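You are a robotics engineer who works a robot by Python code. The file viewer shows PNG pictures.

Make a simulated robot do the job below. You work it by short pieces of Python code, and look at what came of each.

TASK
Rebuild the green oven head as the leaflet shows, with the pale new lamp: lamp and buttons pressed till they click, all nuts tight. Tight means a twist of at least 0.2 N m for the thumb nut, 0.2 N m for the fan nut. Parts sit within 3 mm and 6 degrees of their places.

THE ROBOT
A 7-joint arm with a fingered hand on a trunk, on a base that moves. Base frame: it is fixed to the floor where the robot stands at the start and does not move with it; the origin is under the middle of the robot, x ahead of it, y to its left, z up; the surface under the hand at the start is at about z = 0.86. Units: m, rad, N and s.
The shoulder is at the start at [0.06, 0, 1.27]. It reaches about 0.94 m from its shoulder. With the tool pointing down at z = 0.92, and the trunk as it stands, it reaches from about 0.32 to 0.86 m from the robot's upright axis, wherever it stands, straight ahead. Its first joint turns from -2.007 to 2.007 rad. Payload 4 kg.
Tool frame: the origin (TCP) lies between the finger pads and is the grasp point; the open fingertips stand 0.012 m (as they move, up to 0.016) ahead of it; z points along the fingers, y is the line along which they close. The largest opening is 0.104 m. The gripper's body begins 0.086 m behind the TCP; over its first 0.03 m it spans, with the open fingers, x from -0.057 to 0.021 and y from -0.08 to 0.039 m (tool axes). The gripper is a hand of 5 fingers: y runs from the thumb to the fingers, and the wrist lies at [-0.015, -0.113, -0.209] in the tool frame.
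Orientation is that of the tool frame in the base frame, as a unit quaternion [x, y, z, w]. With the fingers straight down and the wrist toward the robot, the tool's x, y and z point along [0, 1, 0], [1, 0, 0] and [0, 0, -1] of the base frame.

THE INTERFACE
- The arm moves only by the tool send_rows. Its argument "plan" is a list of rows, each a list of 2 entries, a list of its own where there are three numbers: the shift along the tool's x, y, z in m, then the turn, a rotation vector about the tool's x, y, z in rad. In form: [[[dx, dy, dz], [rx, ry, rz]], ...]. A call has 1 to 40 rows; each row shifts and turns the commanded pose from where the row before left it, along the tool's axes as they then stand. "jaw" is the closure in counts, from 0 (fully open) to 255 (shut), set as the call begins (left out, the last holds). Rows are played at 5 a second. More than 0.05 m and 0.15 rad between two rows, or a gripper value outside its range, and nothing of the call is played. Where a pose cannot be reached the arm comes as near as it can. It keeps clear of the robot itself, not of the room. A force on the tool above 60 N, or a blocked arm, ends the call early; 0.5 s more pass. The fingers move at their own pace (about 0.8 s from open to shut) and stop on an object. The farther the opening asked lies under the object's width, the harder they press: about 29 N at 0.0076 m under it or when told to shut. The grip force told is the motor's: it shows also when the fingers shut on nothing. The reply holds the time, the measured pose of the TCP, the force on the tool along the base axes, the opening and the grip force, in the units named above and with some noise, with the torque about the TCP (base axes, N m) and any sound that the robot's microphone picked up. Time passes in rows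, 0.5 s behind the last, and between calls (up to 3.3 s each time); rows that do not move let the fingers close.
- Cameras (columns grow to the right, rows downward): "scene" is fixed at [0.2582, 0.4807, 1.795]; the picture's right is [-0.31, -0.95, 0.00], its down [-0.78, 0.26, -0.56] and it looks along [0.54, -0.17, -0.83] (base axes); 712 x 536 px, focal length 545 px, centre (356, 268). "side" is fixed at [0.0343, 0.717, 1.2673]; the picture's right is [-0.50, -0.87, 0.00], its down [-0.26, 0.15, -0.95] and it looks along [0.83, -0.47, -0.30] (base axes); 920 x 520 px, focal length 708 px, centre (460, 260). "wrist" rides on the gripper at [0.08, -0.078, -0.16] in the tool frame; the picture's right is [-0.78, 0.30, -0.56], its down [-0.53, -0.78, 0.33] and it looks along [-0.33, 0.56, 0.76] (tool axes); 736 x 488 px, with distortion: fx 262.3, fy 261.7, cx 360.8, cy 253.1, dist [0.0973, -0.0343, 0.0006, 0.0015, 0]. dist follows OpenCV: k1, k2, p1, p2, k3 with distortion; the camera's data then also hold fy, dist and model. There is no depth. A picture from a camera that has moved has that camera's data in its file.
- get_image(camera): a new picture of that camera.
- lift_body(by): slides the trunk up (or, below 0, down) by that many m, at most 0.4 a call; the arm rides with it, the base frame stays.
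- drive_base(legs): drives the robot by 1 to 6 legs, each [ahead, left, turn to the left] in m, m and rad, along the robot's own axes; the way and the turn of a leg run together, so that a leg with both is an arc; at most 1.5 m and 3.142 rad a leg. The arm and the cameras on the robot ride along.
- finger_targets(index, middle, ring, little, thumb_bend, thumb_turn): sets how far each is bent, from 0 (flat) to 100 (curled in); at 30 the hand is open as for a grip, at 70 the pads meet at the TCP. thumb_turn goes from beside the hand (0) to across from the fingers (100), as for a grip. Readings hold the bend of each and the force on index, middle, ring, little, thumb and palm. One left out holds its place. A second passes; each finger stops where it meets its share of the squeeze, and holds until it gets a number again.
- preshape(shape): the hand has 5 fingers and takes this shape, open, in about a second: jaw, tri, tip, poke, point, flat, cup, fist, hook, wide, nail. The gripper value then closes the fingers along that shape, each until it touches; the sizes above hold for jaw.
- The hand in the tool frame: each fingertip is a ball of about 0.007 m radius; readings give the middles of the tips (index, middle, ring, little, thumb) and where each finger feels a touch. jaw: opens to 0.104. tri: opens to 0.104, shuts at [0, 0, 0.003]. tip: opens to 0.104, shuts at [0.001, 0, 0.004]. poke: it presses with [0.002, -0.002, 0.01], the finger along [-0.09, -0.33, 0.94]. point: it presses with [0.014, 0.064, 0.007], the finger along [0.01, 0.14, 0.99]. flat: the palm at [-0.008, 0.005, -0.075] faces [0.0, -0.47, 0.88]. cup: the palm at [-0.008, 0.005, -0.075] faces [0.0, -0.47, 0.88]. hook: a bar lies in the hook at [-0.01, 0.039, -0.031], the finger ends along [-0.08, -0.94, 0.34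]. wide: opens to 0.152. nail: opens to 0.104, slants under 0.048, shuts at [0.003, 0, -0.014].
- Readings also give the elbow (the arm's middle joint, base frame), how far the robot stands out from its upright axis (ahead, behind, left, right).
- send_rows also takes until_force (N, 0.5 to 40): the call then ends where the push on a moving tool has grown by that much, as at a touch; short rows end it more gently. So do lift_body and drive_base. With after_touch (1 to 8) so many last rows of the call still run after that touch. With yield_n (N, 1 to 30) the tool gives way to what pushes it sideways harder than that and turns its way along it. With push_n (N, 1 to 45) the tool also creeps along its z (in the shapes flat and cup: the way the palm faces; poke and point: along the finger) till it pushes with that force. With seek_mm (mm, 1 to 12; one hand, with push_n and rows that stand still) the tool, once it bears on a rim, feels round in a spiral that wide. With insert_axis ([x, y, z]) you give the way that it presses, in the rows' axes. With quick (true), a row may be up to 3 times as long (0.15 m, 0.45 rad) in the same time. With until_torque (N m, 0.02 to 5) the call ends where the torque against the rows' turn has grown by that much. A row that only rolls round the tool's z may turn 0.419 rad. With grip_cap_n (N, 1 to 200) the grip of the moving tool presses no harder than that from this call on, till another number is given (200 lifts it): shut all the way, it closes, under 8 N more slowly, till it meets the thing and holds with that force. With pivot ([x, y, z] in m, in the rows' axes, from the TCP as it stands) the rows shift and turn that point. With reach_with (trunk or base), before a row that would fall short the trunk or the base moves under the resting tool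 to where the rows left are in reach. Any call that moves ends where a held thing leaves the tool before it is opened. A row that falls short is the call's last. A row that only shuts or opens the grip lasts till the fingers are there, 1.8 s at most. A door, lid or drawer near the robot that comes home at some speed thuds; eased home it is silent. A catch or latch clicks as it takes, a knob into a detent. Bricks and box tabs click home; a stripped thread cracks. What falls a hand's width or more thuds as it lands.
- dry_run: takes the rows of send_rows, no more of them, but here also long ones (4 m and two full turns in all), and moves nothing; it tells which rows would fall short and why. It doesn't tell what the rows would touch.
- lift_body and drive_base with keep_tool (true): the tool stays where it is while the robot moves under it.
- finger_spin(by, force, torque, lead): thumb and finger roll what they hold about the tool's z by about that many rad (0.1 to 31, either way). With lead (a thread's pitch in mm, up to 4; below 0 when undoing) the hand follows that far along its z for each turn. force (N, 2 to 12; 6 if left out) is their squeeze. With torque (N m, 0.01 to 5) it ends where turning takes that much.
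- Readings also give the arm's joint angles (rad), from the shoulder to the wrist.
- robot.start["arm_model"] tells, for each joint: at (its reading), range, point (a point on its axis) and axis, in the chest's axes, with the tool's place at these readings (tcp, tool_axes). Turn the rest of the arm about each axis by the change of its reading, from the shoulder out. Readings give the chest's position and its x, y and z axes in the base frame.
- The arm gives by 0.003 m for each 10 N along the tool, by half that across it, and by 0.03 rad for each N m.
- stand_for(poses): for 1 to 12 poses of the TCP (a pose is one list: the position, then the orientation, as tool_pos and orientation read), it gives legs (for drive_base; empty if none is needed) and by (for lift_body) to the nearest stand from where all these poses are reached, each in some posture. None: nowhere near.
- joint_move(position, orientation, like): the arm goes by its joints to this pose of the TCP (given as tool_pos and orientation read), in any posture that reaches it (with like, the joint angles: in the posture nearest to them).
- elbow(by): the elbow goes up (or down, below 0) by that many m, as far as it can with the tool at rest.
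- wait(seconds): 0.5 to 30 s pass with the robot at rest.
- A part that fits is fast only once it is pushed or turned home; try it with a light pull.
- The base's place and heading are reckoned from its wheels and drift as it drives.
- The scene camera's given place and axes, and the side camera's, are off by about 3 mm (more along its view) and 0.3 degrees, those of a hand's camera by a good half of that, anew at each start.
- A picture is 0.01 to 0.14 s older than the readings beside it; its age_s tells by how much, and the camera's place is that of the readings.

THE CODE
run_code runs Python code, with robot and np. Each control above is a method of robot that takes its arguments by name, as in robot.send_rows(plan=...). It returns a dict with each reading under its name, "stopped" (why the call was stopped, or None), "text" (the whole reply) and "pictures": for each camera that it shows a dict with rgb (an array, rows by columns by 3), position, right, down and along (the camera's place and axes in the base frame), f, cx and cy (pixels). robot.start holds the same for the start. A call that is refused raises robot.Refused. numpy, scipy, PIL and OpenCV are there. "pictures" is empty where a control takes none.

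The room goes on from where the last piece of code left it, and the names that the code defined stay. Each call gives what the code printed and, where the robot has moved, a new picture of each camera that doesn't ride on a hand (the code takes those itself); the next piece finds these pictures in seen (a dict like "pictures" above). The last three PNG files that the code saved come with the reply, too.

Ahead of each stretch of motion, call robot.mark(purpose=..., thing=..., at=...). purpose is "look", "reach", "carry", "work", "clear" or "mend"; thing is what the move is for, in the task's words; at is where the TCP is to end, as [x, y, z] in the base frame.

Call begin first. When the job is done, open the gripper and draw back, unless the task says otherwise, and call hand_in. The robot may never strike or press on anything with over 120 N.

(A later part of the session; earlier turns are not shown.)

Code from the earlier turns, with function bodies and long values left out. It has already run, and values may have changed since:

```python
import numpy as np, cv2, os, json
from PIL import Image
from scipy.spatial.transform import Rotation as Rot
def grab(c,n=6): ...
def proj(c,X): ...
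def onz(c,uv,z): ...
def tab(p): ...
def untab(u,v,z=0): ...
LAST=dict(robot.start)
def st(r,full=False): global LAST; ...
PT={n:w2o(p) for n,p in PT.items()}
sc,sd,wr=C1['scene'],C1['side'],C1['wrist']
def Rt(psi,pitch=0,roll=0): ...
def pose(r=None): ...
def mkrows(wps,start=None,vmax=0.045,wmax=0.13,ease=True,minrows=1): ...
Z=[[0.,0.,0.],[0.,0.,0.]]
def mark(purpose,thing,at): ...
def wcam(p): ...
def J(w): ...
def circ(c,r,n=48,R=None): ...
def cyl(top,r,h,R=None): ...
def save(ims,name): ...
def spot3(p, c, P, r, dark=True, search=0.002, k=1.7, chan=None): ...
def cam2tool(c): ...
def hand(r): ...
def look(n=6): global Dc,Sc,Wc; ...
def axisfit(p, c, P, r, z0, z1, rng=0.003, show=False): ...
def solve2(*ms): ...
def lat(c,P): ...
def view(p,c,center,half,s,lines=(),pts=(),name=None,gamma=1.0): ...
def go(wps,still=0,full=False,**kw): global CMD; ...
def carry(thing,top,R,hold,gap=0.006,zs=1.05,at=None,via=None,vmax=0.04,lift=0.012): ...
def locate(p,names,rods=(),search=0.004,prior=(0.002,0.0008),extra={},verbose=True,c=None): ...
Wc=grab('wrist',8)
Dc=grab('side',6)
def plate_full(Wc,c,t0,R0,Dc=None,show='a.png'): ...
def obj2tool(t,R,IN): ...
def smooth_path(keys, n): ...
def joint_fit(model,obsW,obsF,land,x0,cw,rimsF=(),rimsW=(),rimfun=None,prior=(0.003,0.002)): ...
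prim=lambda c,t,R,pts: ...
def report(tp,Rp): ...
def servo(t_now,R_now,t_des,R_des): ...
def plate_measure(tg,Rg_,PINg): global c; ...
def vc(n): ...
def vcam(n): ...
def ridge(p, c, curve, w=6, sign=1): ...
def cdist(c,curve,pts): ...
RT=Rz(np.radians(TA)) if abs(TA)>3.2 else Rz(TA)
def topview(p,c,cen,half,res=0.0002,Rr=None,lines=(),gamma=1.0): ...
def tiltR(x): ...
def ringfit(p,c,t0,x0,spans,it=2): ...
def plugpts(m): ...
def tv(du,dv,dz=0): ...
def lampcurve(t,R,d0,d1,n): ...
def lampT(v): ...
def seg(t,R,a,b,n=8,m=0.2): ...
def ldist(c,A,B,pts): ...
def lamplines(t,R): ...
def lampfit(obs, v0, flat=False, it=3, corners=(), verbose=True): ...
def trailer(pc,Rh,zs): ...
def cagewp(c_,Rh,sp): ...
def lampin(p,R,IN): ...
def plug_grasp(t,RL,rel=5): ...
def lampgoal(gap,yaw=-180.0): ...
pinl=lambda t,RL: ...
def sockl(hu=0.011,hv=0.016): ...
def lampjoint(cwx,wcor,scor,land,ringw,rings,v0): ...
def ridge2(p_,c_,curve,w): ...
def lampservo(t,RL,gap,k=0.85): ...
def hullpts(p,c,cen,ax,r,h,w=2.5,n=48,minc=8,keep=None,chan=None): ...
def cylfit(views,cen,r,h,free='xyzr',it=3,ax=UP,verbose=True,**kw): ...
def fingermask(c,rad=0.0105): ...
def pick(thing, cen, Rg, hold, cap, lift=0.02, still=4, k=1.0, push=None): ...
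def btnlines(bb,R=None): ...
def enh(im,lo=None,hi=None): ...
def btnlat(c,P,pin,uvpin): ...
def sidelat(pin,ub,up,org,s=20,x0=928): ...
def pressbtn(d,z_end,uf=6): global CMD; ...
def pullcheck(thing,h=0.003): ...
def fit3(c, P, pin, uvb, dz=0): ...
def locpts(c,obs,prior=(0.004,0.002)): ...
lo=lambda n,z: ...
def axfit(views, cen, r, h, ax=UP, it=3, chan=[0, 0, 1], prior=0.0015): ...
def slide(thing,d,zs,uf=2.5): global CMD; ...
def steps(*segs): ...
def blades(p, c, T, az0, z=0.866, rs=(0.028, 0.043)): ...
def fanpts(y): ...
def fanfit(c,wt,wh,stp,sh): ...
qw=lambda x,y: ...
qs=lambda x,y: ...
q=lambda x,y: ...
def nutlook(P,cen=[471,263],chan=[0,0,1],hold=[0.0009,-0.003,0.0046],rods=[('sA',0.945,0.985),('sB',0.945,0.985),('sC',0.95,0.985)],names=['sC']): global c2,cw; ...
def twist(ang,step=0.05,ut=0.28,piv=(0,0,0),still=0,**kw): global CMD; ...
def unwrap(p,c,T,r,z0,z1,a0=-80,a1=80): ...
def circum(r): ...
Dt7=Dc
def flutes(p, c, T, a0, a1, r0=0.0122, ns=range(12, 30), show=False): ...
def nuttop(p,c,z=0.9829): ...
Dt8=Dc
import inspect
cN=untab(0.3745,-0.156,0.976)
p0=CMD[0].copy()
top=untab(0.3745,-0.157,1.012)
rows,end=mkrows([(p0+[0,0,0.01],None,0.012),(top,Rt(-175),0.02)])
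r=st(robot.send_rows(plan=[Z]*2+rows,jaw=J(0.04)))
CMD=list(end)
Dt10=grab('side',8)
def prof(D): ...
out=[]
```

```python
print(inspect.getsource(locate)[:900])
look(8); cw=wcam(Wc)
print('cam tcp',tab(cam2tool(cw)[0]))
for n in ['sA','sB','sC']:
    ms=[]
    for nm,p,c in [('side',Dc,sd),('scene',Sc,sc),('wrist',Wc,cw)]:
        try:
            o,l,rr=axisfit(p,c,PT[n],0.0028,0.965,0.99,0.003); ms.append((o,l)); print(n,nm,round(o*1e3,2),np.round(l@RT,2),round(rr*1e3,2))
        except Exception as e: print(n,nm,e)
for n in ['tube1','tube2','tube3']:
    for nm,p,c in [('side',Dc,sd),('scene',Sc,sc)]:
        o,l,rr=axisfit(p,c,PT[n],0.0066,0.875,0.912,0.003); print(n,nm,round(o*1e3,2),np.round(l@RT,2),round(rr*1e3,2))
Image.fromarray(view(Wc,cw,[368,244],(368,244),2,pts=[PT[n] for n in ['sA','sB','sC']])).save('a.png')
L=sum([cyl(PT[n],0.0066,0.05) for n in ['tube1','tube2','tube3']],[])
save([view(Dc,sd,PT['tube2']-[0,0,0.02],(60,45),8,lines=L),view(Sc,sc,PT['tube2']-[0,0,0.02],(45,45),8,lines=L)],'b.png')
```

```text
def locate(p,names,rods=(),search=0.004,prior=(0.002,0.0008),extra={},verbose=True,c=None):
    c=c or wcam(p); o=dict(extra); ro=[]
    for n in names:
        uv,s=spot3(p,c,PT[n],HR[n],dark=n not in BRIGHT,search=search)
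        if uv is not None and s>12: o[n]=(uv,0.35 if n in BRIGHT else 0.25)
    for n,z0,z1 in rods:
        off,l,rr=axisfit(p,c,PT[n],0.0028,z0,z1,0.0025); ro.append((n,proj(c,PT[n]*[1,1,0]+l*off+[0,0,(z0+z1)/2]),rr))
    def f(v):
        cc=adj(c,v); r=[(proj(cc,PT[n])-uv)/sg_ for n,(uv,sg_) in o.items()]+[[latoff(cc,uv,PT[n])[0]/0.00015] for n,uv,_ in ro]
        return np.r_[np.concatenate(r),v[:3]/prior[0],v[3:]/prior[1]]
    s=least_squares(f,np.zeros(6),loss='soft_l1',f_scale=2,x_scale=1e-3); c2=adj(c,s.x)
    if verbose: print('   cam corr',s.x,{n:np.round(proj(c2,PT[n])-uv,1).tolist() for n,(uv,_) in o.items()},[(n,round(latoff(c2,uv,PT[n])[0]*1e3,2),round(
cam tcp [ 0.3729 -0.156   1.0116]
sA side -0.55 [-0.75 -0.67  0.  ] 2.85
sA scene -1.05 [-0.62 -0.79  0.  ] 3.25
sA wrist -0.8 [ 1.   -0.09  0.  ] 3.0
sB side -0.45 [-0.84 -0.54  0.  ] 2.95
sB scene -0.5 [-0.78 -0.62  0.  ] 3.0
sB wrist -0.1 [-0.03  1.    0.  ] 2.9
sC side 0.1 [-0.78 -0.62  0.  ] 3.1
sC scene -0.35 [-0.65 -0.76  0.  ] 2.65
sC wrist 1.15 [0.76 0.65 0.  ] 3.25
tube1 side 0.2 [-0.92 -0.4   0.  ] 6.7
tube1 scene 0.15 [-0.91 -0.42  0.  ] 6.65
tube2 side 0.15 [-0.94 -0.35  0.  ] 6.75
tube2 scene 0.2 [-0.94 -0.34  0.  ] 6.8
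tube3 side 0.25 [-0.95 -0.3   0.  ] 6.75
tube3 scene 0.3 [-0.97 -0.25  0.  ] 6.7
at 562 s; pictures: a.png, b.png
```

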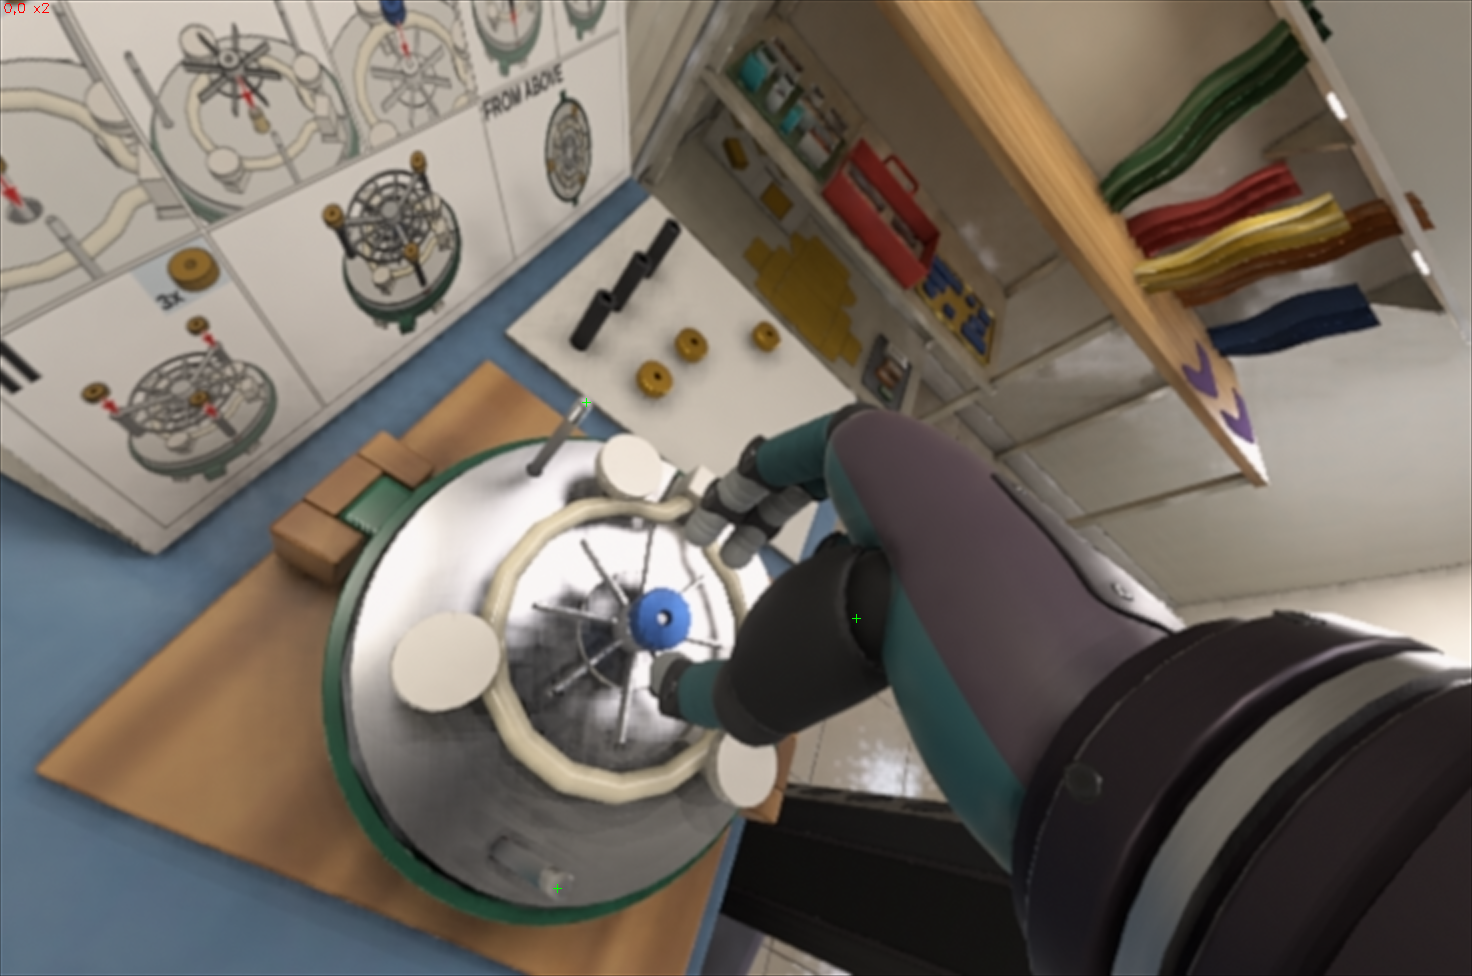

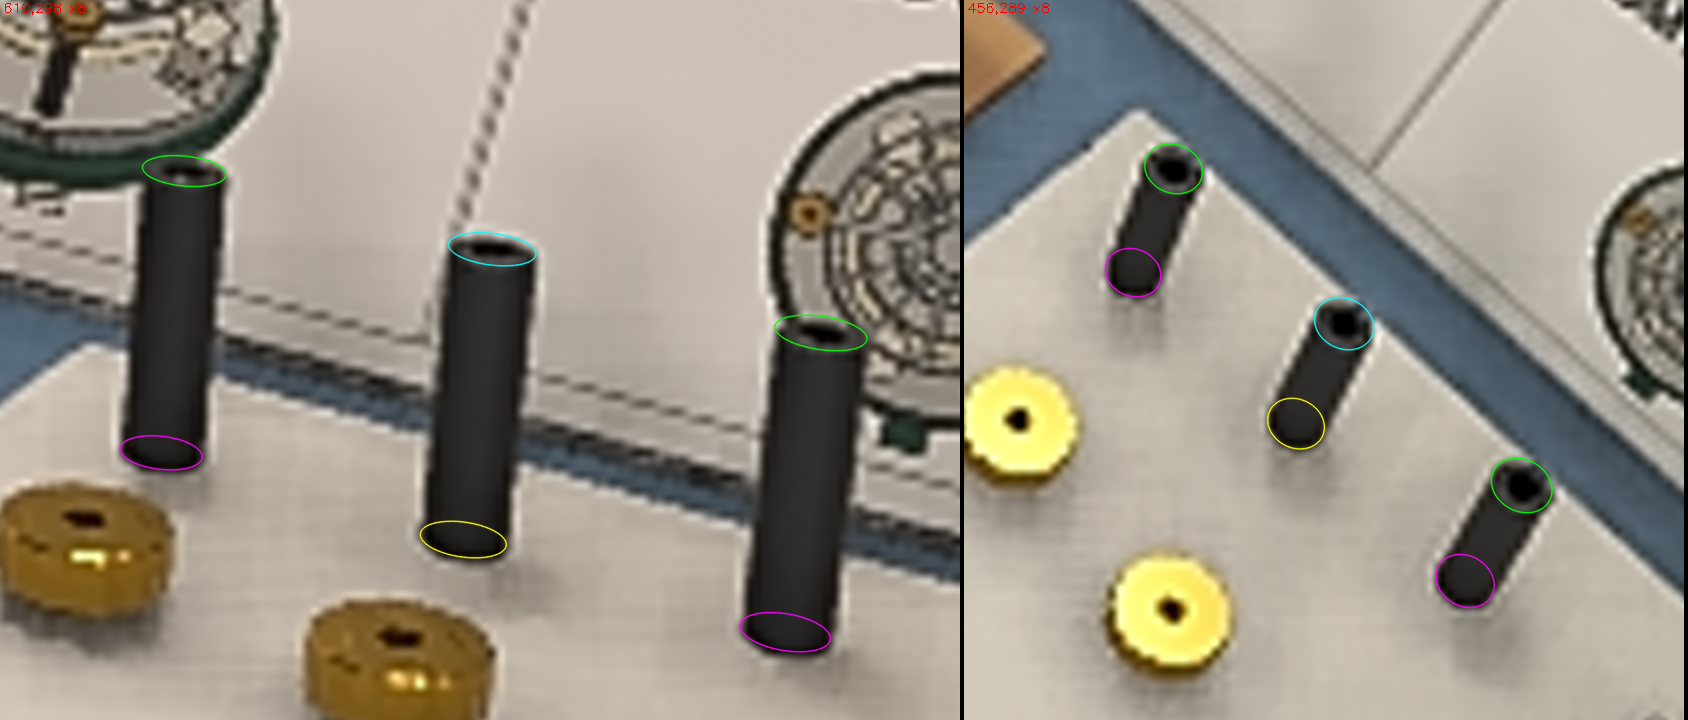

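```python
RTU,HTU=0.0066,0.052
Rg=Rt(-162)
hv=PT['tube1']*[1,1,0]+[0,0,0.938]
p0=CMD[0]
wp=[((p0*0.85+hv*0.15)*[1,1,0]+[0,0,1.03],None),((p0*0.35+hv*0.65)*[1,1,0]+[0,0,1.02],Rg),(hv+[0,0,0.025],Rg),(hv,Rg,0.015)]
print(robot.dry_run(plan=mkrows(wp,vmax=0.04)[0])['text'][:200])
mark('reach','black tube',PT['tube1']-[0,0,0.004])
r=go(wp,vmax=0.04,jaw=J(0.03),still=1); hand(r)
look(); cw=wcam(Wc); print(tab(cam2tool(cw)[0]))
L=sum([cyl(PT[n],RTU,HTU) for n in ['tube1','tube2']],[])
save([view(Wc,cw,PT['tube1']-[0,0,0.01],70,6,lines=L),view(Dc,sd,PT['tube1']+[0,0,0.005],50,8.4,lines=L)],'a.png')
```

```text
every row is in reach
fingertips at the last pose, as now bent (base frame): [[0.654, 0.076, 0.932], [0.642, 0.089, 0.932], [0.658, 0.123, 0.992], [0.652, 0.133, 0.998], [0.691, 0.119, 0.933]]
t=564.5 tab [ 0.1917 -0.2621  0.9373] F [-0.7, 1.1, 0.4] T [0.02, -0.03, 0.01] w 0.0294 0.1 stop: None
   rows 9 err mm [-1.4  1.  -0.7] rot [ 0.005 -0.003 -0.005] q [0.421, 1.091, -0.44, 1.597, -0.73, 0.302, 1.855] []
   tips [[9.4, 22.5, 4.2], [-8.7, 22.0, 3.7], [-0.2, -22.5, 3.1]] ff [0.0, 0.0, 0.0, 0.0, 0.0, 0.0] touch None []
[ 0.1909 -0.2603  0.9377]
at 565 s; pictures: scene, side, a.png
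```

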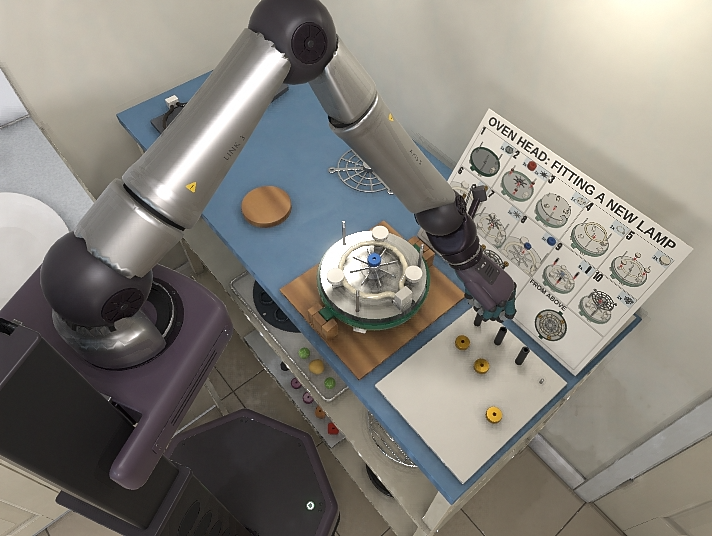

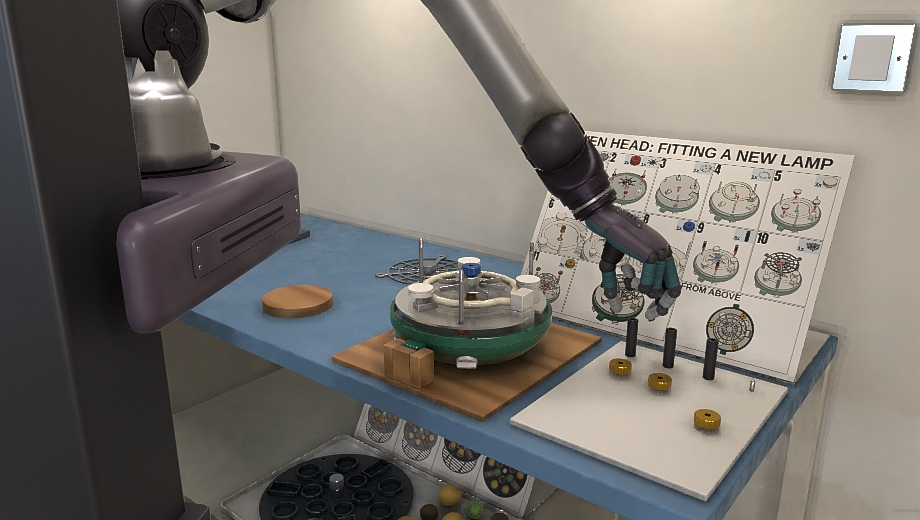

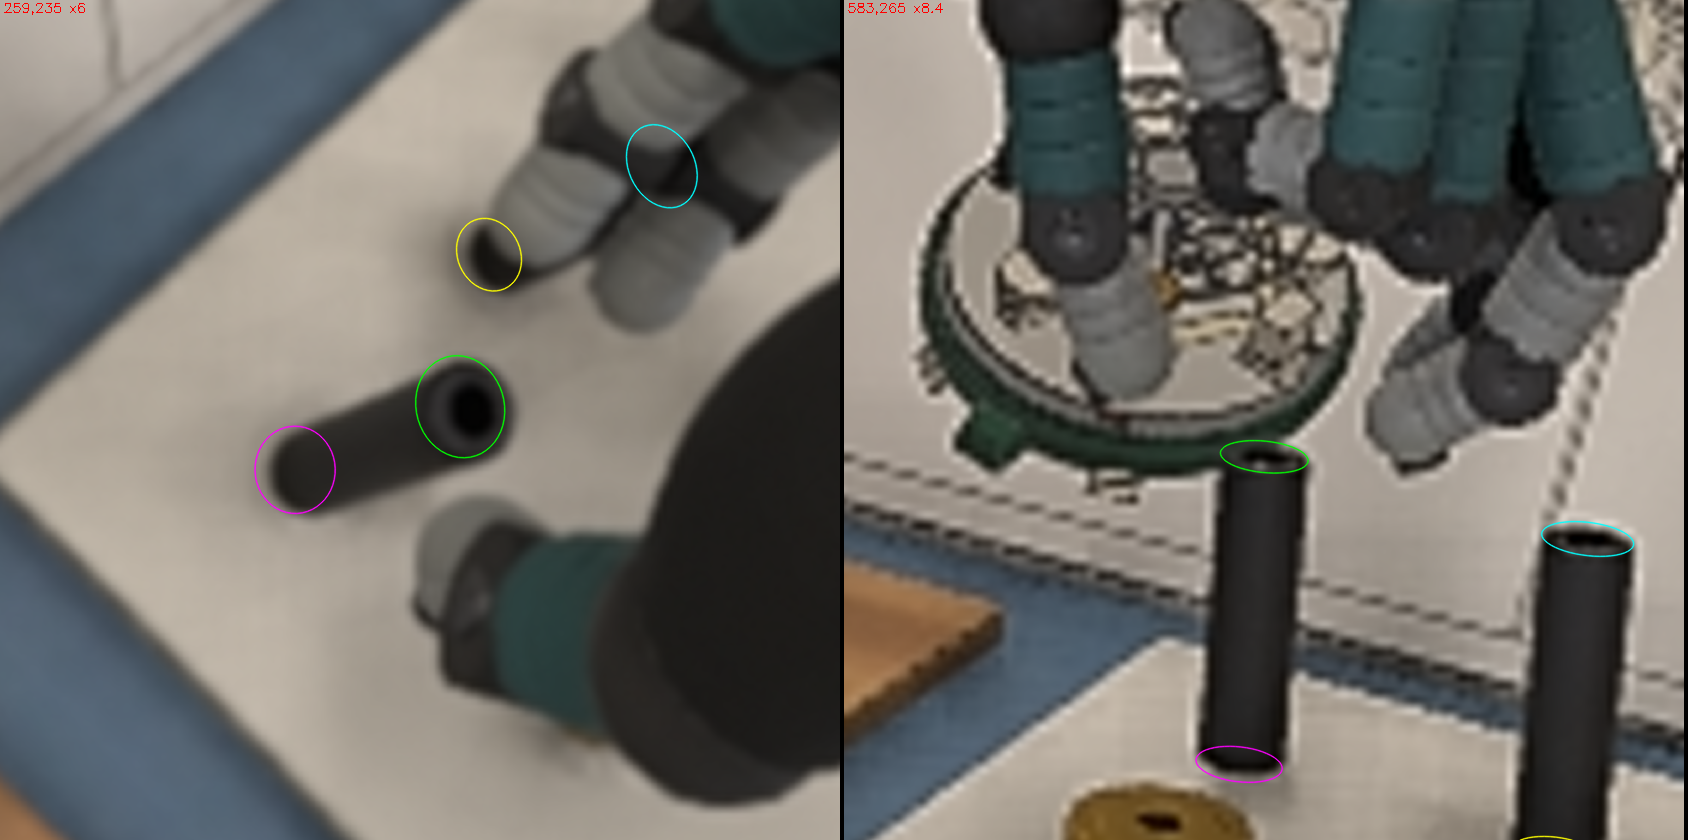

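```python
HTU=0.05
def tubetop(P,search=0.004):
    global cw
    cw=wcam(Wc); uv,s=spot3(Wc,cw,P,0.0033,search=search); Tw=onz(cw,uv,P[2])
    pc_,Rc_=cam2tool(cw); pk,Rk=pose()
    print('top by wrist',tab(Tw),'score',round(s),'in tool (cam) mm',np.round(Rc_.T@(Tw-pc_)*1e3,1),' fixed cams in tool (kin)',np.round(Rk.T@(P-pk)*1e3,1),' vs CMD',np.round(CMD[1].T@(P-CMD[0])*1e3,1))
    return Tw
Tw=tubetop(PT['tube1'])
print(tab(PT['tube1']),tab(CMD[0]),tab(pose()[0]))
```

```text
top by wrist [ 0.189  -0.2638  0.9194] score 35 in tool (cam) mm [ 2.8  2.9 18.3]  fixed cams in tool (kin) [ 1.7 -0.3 17.9]  vs CMD [ 0.   0.  18.6]
[ 0.1926 -0.2635  0.9194] [ 0.1926 -0.2635  0.938 ] [ 0.1917 -0.2621  0.9373]
at 565 s; pictures: none, as the robot has not moved
```

```python
def balls(c,p,R,r=None):
    r=r or LAST; out=[]
    for t in np.array(r['fingertips'])[[0,1,4]]:
        X=p+R@t; d=X-c['t']; d/=np.linalg.norm(d); e=np.cross(d,[0,0,1.]); e/=np.linalg.norm(e)
        out.append(circ(X,0.007,R=np.array([e,np.cross(d,e),d]).T))
    return out
pk,Rk=pose(); pc_,Rc_=cam2tool(cw)
save([view(Wc,cw,[350,303],45,9,lines=balls(cw,pc_,Rc_),pts=[Tw]),view(Dc,sd,[633,313],30,13.5,lines=balls(sd,pk,Rk),pts=[PT['tube1']])],'a.png')
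print(Rot.from_matrix(Rc_@Rk.T).as_rotvec(), Wc['position'], tab(cw['t']))
```

```text
[-0.002   0.0031 -0.0013] [0.7776 0.0895 1.0986] [ 0.2898 -0.3118  1.099 ]
at 565 s; pictures: a.png
```

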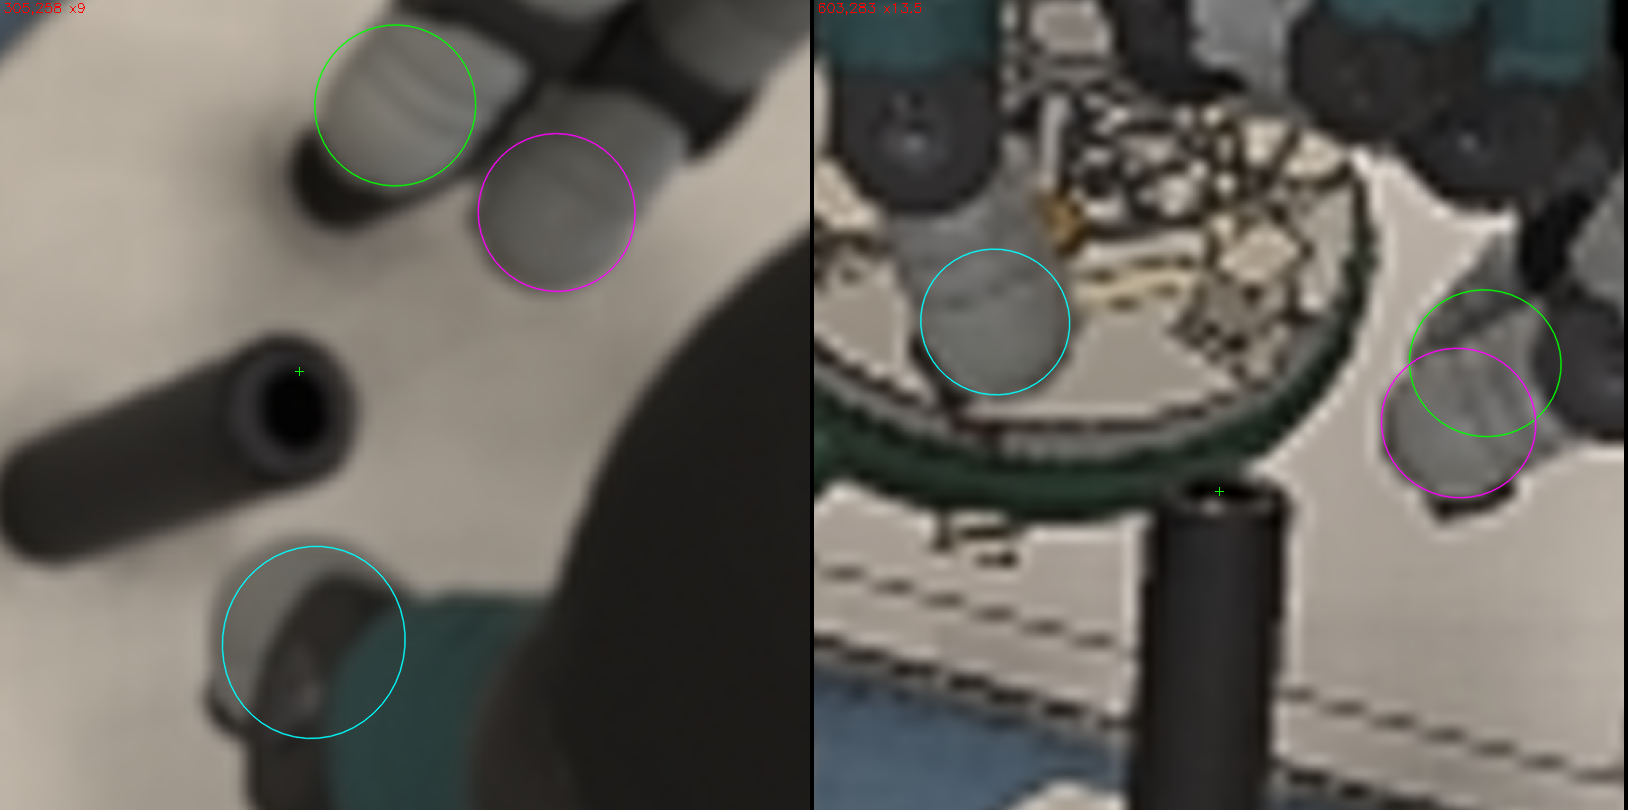

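```python
def darkspot(p,c,P,rad=6,rel=0.5):
    uv=proj(c,P); x0,y0=int(uv[0])-rad,int(uv[1])-rad; g=p['f32'][y0:y0+2*rad+1,x0:x0+2*rad+1].mean(2)
    gs=cv2.GaussianBlur(g,(0,0),1.0); j,i=np.unravel_index(np.argmin(gs),gs.shape)
    X,Y=x0+i,y0+j; g=p['f32'][Y-5:Y+6,X-5:X+6].mean(2); yy,xx=np.mgrid[-5:6,-5:6]; rr=np.hypot(xx,yy)
    ring=np.median(g[(rr>4)&(rr<5.5)]); w=np.clip(g.min()+(ring-g.min())*0.7-g,0,None)*(rr<4.6)
    return np.array([X+0.5+(w*xx).sum()/w.sum(),Y+0.5+(w*yy).sum()/w.sum()])
def tubetop(P):
    global cw
    cw=wcam(Wc); uv=darkspot(Wc,cw,P); Tw=onz(cw,uv,P[2])
    pc_,Rc_=cam2tool(cw); pk,Rk=pose()
    print('px',np.round(uv,1),'top by wrist',tab(Tw),'in tool (cam) mm',np.round(Rc_.T@(Tw-pc_)*1e3,1),' fixed cams in tool (kin)',np.round(Rk.T@(P-pk)*1e3,1),' vs CMD',np.round(CMD[1].T@(P-CMD[0])*1e3,1))
    return Tw
Tw=tubetop(PT['tube1'])
```

```text
px [337.8 303.5] top by wrist [ 0.1919 -0.2619  0.9194] in tool (cam) mm [ 1.8 -0.4 18.3]  fixed cams in tool (kin) [ 1.7 -0.3 17.9]  vs CMD [ 0.   0.  18.6]
at 565 s; pictures: none, as the robot has not moved
```

```python
g=CMD[0]+CMD[1]@np.array([0.0007,-0.0007,0]); g[2]=0.9148
r=go([(g+[0,0,0.006],Rg,0.009),(g,Rg,0.004)],until_force=3)
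assert not r['stopped']
r=st(robot.send_rows(plan=[Z]*4,jaw=255,grip_cap_n=8)); hand(r)
look(); Tw=tubetop(PT['tube1'])
L=cyl(PT['tube1'],RTU,HTU)
save([view(Wc,cw,PT['tube1']-[0,0,0.015],50,8.4,lines=L),view(Dc,sd,PT['tube1']-[0,0,0.015],40,10.5,lines=L)],'a.png')
```

```text
t=566.1 tab [ 0.1941 -0.2642  0.9136] F [-0.6, -0.7, 0.1] T [0.01, 0.0, -0.02] w 0.0294 0.0 stop: None
   rows 5 err mm [ 0.6 -0.  -1.2] rot [ 0.005 -0.003 -0.005] q [0.405, 1.157, -0.457, 1.567, -0.716, 0.276, 1.885] []
t=568.1 tab [ 0.1942 -0.2643  0.9136] F [0.2, 0.5, 1.2] T [0.01, 0.03, -0.01] w 0.0043 6.0 stop: None
   tips [[9.6, 9.0, 3.2], [-9.4, 5.7, 3.9], [1.2, -11.4, 2.4]] ff [2.5, 3.1, 0.0, 0.0, 5.2, 0.1] touch [[0.0058, 0.0047, 0.004], [-0.0053, 0.0032, 0.0051], None, None, [0.0004, -0.0061, 0.0025]] []
px [354.2 296.1] top by wrist [ 0.1932 -0.2649  0.9194] in tool (cam) mm [ 2.   0.5 -5.3]  fixed cams in tool (kin) [-1.2  1.2 -5.8]  vs CMD [-0.7  0.7 -4.6]
at 568 s; pictures: scene, side, a.png
```

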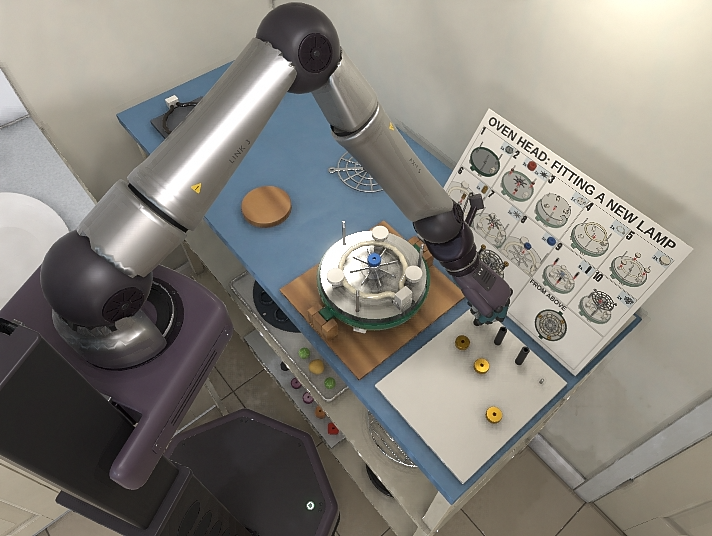

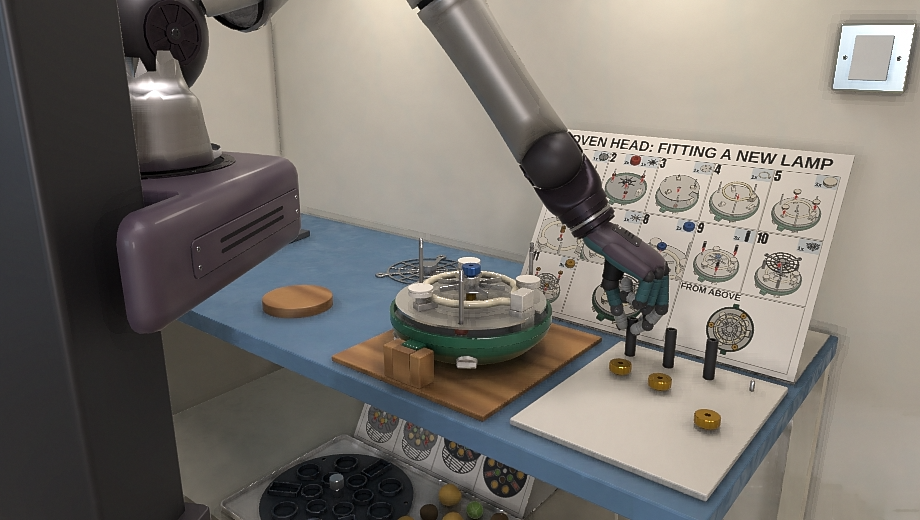

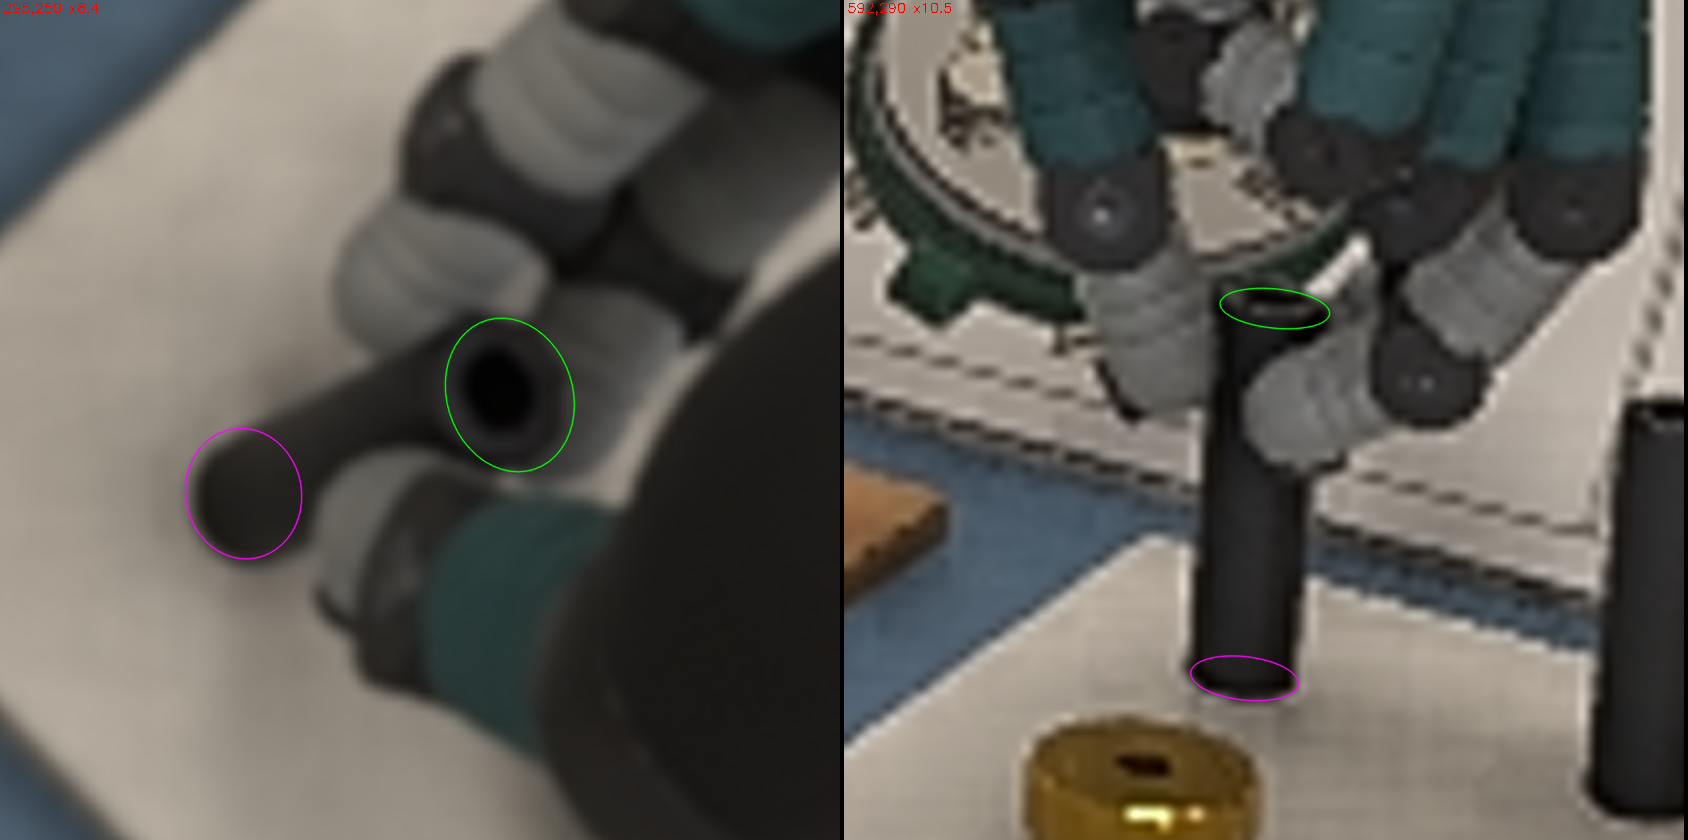

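```python
Rp=Rt(-120); HT=np.array([0.001,0,0.0445])
sA=PT['sA']+tv(0.0004,0.0003,0)
r=carry('black tube',sA,Rp,HT,gap=0.006,lift=0.025,at=sA*[1,1,0]+[0,0,0.937+0.0445])
look(); cw=wcam(Wc); pk,Rk=pose(); pc_,Rc_=cam2tool(cw)
b=pk+Rk@HT
save([view(Wc,cw,b,50,8.4,lines=cyl(pc_+Rc_@HT+[0,0,HTU],RTU,HTU),pts=[sA]),view(Dc,sd,b+[0,0,0.012],35,12,lines=cyl(b+[0,0,HTU],RTU,HTU),pts=[sA])],'a.png')
```

```text
t=573.4 tab [ 0.4627 -0.1554  1.0534] F [0.7, -0.4, -0.1] T [0.0, 0.02, 0.02] w 0.0044 5.8 stop: None
   rows 21 err mm [-0.3  0.4 -0.8] rot [ 0.006 -0.004 -0.002] q [-0.55, 0.681, -0.855, 2.224, -0.581, 0.019, 1.529] []
   tips [[9.6, 9.0, 3.2], [-9.4, 5.7, 3.9], [1.2, -11.4, 2.4]] ff [2.9, 3.3, 0.0, 0.0, 5.2, 0.0] touch [[0.006, 0.0047, 0.0042], [-0.0047, 0.0024, 0.0041], None, None, [-0.0001, -0.0064, 0.0026]] []
at 573 s; pictures: scene, side, a.png
```

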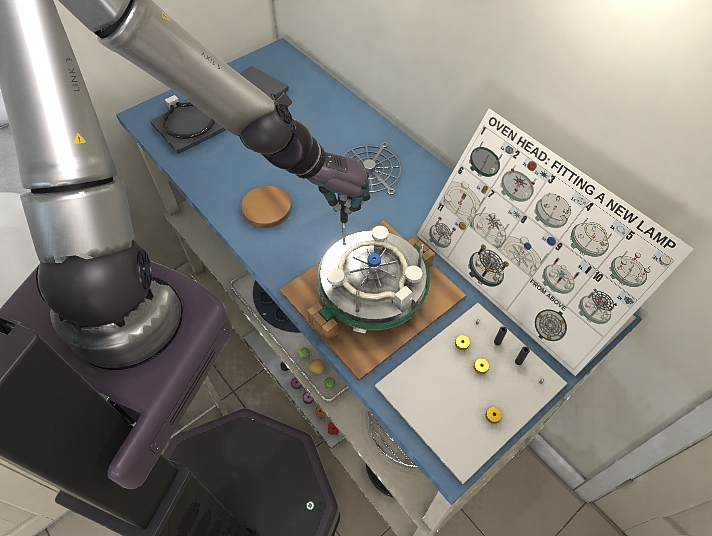

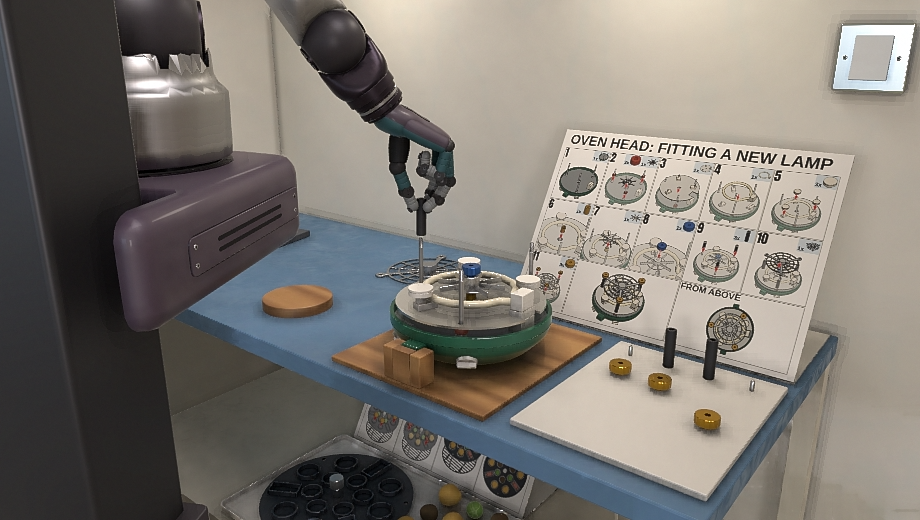

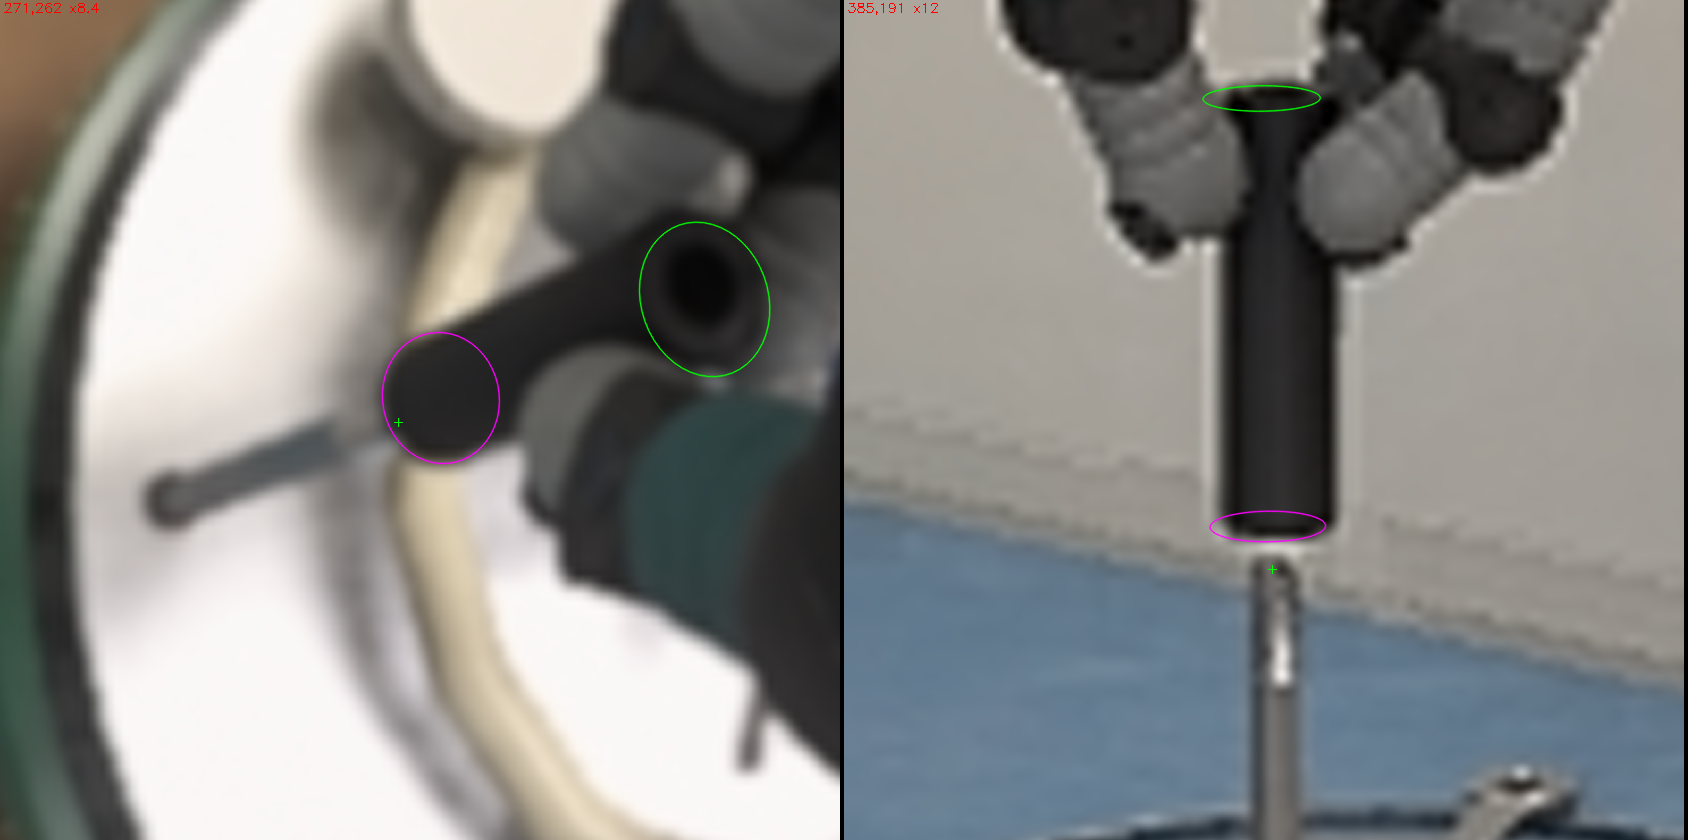

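```python
def tubeoff(S,zb,sz=(0.95,0.982),szs=(0.975,0.999)):
    global cw
    cw=wcam(Wc); ms=[]; mt=[]
    for nm,p,c,z,zt in [('side',Dc,sd,szs,(zb+0.018,zb+0.028)),('wrist',Wc,cw,sz,(zb+0.012,zb+0.02)),('scene',Sc,sc,szs,(zb+0.01,zb+0.02))]:
        o1,l,r1=axisfit(p,c,S,0.0028,z[0],z[1],0.003); o2,_,r2=axisfit(p,c,S,RTU,zb+0.001,zb+0.009,0.004); o3,_,r3=axisfit(p,c,S,RTU,zt[0],zt[1],0.004)
        print('  ',nm,'stud',round(o1*1e3,2),round(r1*1e3,2),'tube low',round(o2*1e3,2),round(r2*1e3,2),'higher',round(o3*1e3,2),round(r3*1e3,2),'diff',round((o2-o1)*1e3,2),'l',np.round(l@RT,2)[:2]); ms.append((o2-o1,l))
    d=solve2(*ms[:2]); print('   offset (table) mm',np.round(d@RT*1e3,2)); return d
d=tubeoff(sA,1.009)
```

```text
side stud -0.5 2.3 tube low 0.75 6.65 higher 1.1 6.7 diff 1.25 l [-0.75 -0.67]
   wrist stud -0.4 2.7 tube low -0.65 6.45 higher -0.85 6.55 diff -0.25 l [-0.26  0.97]
   scene stud -1.5 2.3 tube low 0.9 6.9 higher 1.1 6.9 diff 2.4 l [-0.62 -0.79]
   offset (table) mm [-1.17 -0.57  0.  ]
at 573 s; pictures: none, as the robot has not moved
```

```python
def strip(p,c,S,z0,z1,half=0.012,res=0.00005):
    l=lat(c,S); s=np.arange(-half,half,res); zs=np.arange(z1,z0,-0.0001)
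    G=np.array([S[0],S[1],0])+s[None,:,None]*l+zs[:,None,None]*np.array([0,0,1.]); uv=proj(c,G)-0.5
    im=np.clip(cv2.remap(p['f32'],uv[...,0].astype(np.float32),uv[...,1].astype(np.float32),cv2.INTER_CUBIC),0,255).astype(np.uint8)
    for x in [-RTU,-0.003,0,0.003,RTU]: im[::6,int(round((x+half)/res))]=(0,255,0)
    return im
for z in [(0.962,0.972),(0.972,0.982),(0.982,0.989),(0.992,1.002)]:
    print(z,[np.round(np.array(axisfit(p,c,sA,0.0028,z[0],z[1],0.003))[[0,2]].astype(float)*1e3,2) if 0 else tuple(round(x*1e3,2) for x in axisfit(p,c,sA,0.0028,z[0],z[1],0.003)[::2]) for p,c in [(Dc,sd),(Wc,cw)]])
save([strip(Dc,sd,sA,0.95,1.04),strip(Wc,cw,sA,0.95,1.04),strip(Sc,sc,sA,0.95,1.04)],'a.png')
```

```text
(0.962, 0.972) [(np.float64(-0.15), np.float64(2.85)), (np.float64(-0.45), np.float64(2.75))]
(0.972, 0.982) [(np.float64(-0.05), np.float64(2.85)), (np.float64(-0.45), np.float64(2.65))]
(0.982, 0.989) [(np.float64(0.05), np.float64(2.85)), (np.float64(-0.45), np.float64(2.75))]
(0.992, 1.002) [(np.float64(-0.5), np.float64(2.3)), (np.float64(-1.15), np.float64(2.55))]
at 573 s; pictures: a.png
```

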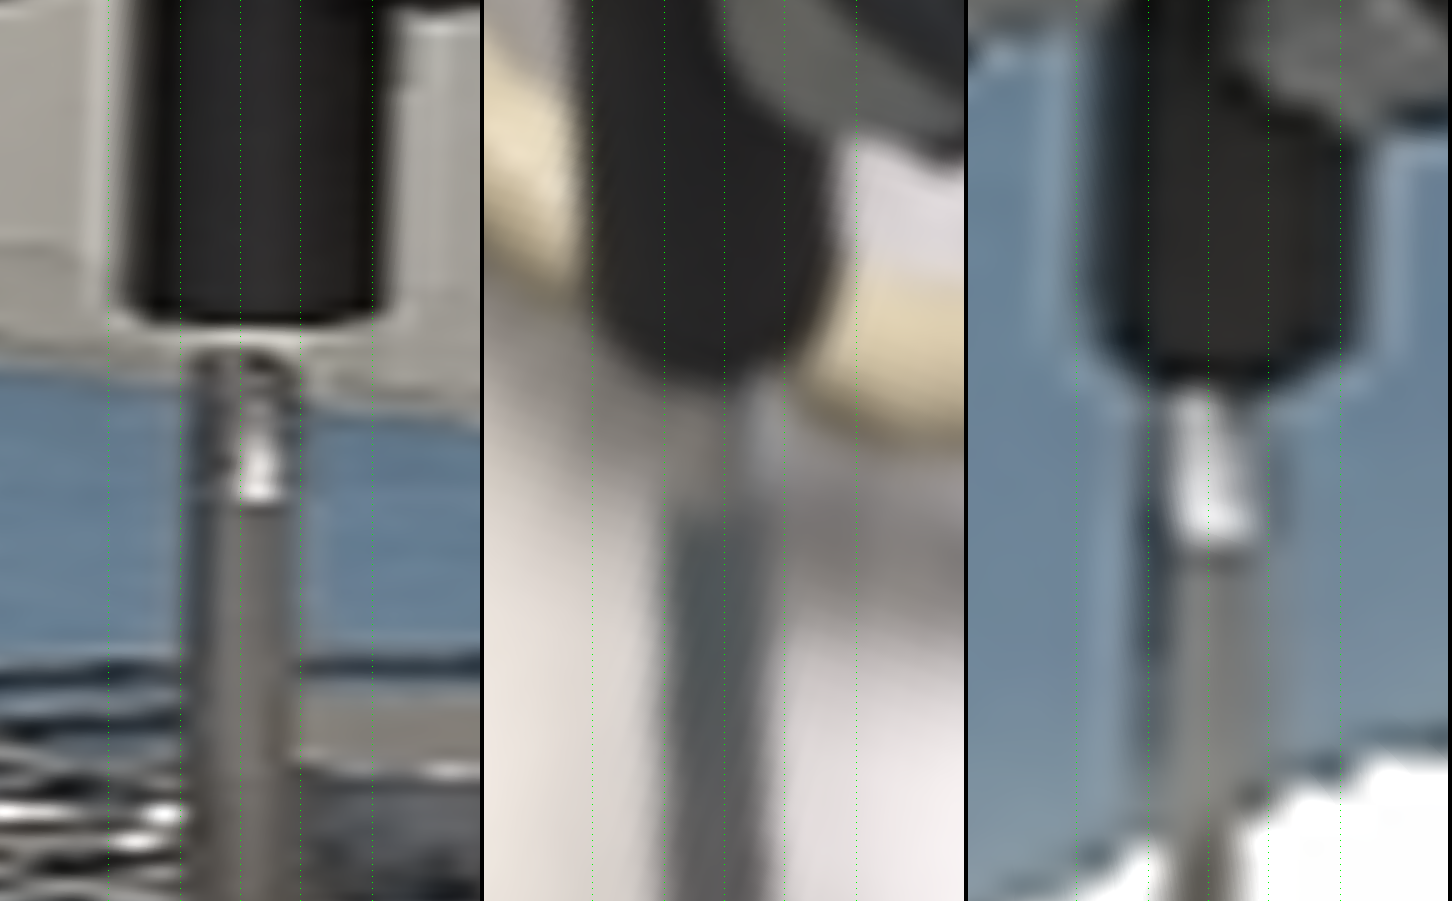

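```python
d=tv(-0.0003,-0.0004,0)
z_start=CMD[0][2]
r=slide('black tube',d,steps((0.009,0.003),(0.021,0.004),(0.066,0.005),(0.075,0.0022)),uf=2.5)
print('went',z_start-pose()[0][2])
look(4); cw=wcam(Wc)
save([view(Wc,cw,pose()[0]+[0,0,-0.02],50,8.4),view(Dc,sd,sA*[1,1,0]+[0,0,0.975],40,10.5,lines=cyl(sA*[1,1,0]+[0,0,0.987],RTU,HTU))],'a.png')
```

```text
t=578.0 tab [ 0.4639 -0.1552  0.9823] F [-0.6, 0.0, 0.9] T [0.02, 0.03, 0.04] w 0.0046 6.9 stop: stopped in row 19: the force on the tool changed by as much as was asked; the commanded pose now lies on the row's line, as far along as the tool got
   err mm [0.5 0.6 3.1] rot [ 0.006 -0.004 -0.002] q [-0.545, 0.979, -0.815, 2.19, -0.442, -0.178, 1.587] []
   tips [[9.6, 8.0, 3.7], [-9.4, 5.7, 3.9], [-0.3, -11.7, 2.6]] ff [3.4, 4.8, 0.1, 0.1, 6.2, 0.0] touch [[0.0051, 0.0051, 0.0037], [-0.0052, 0.0037, 0.0048], None, None, [-0.0001, -0.0072, 0.0028]] []
went 0.07187103428449859
at 578 s; pictures: scene, side, a.png
```

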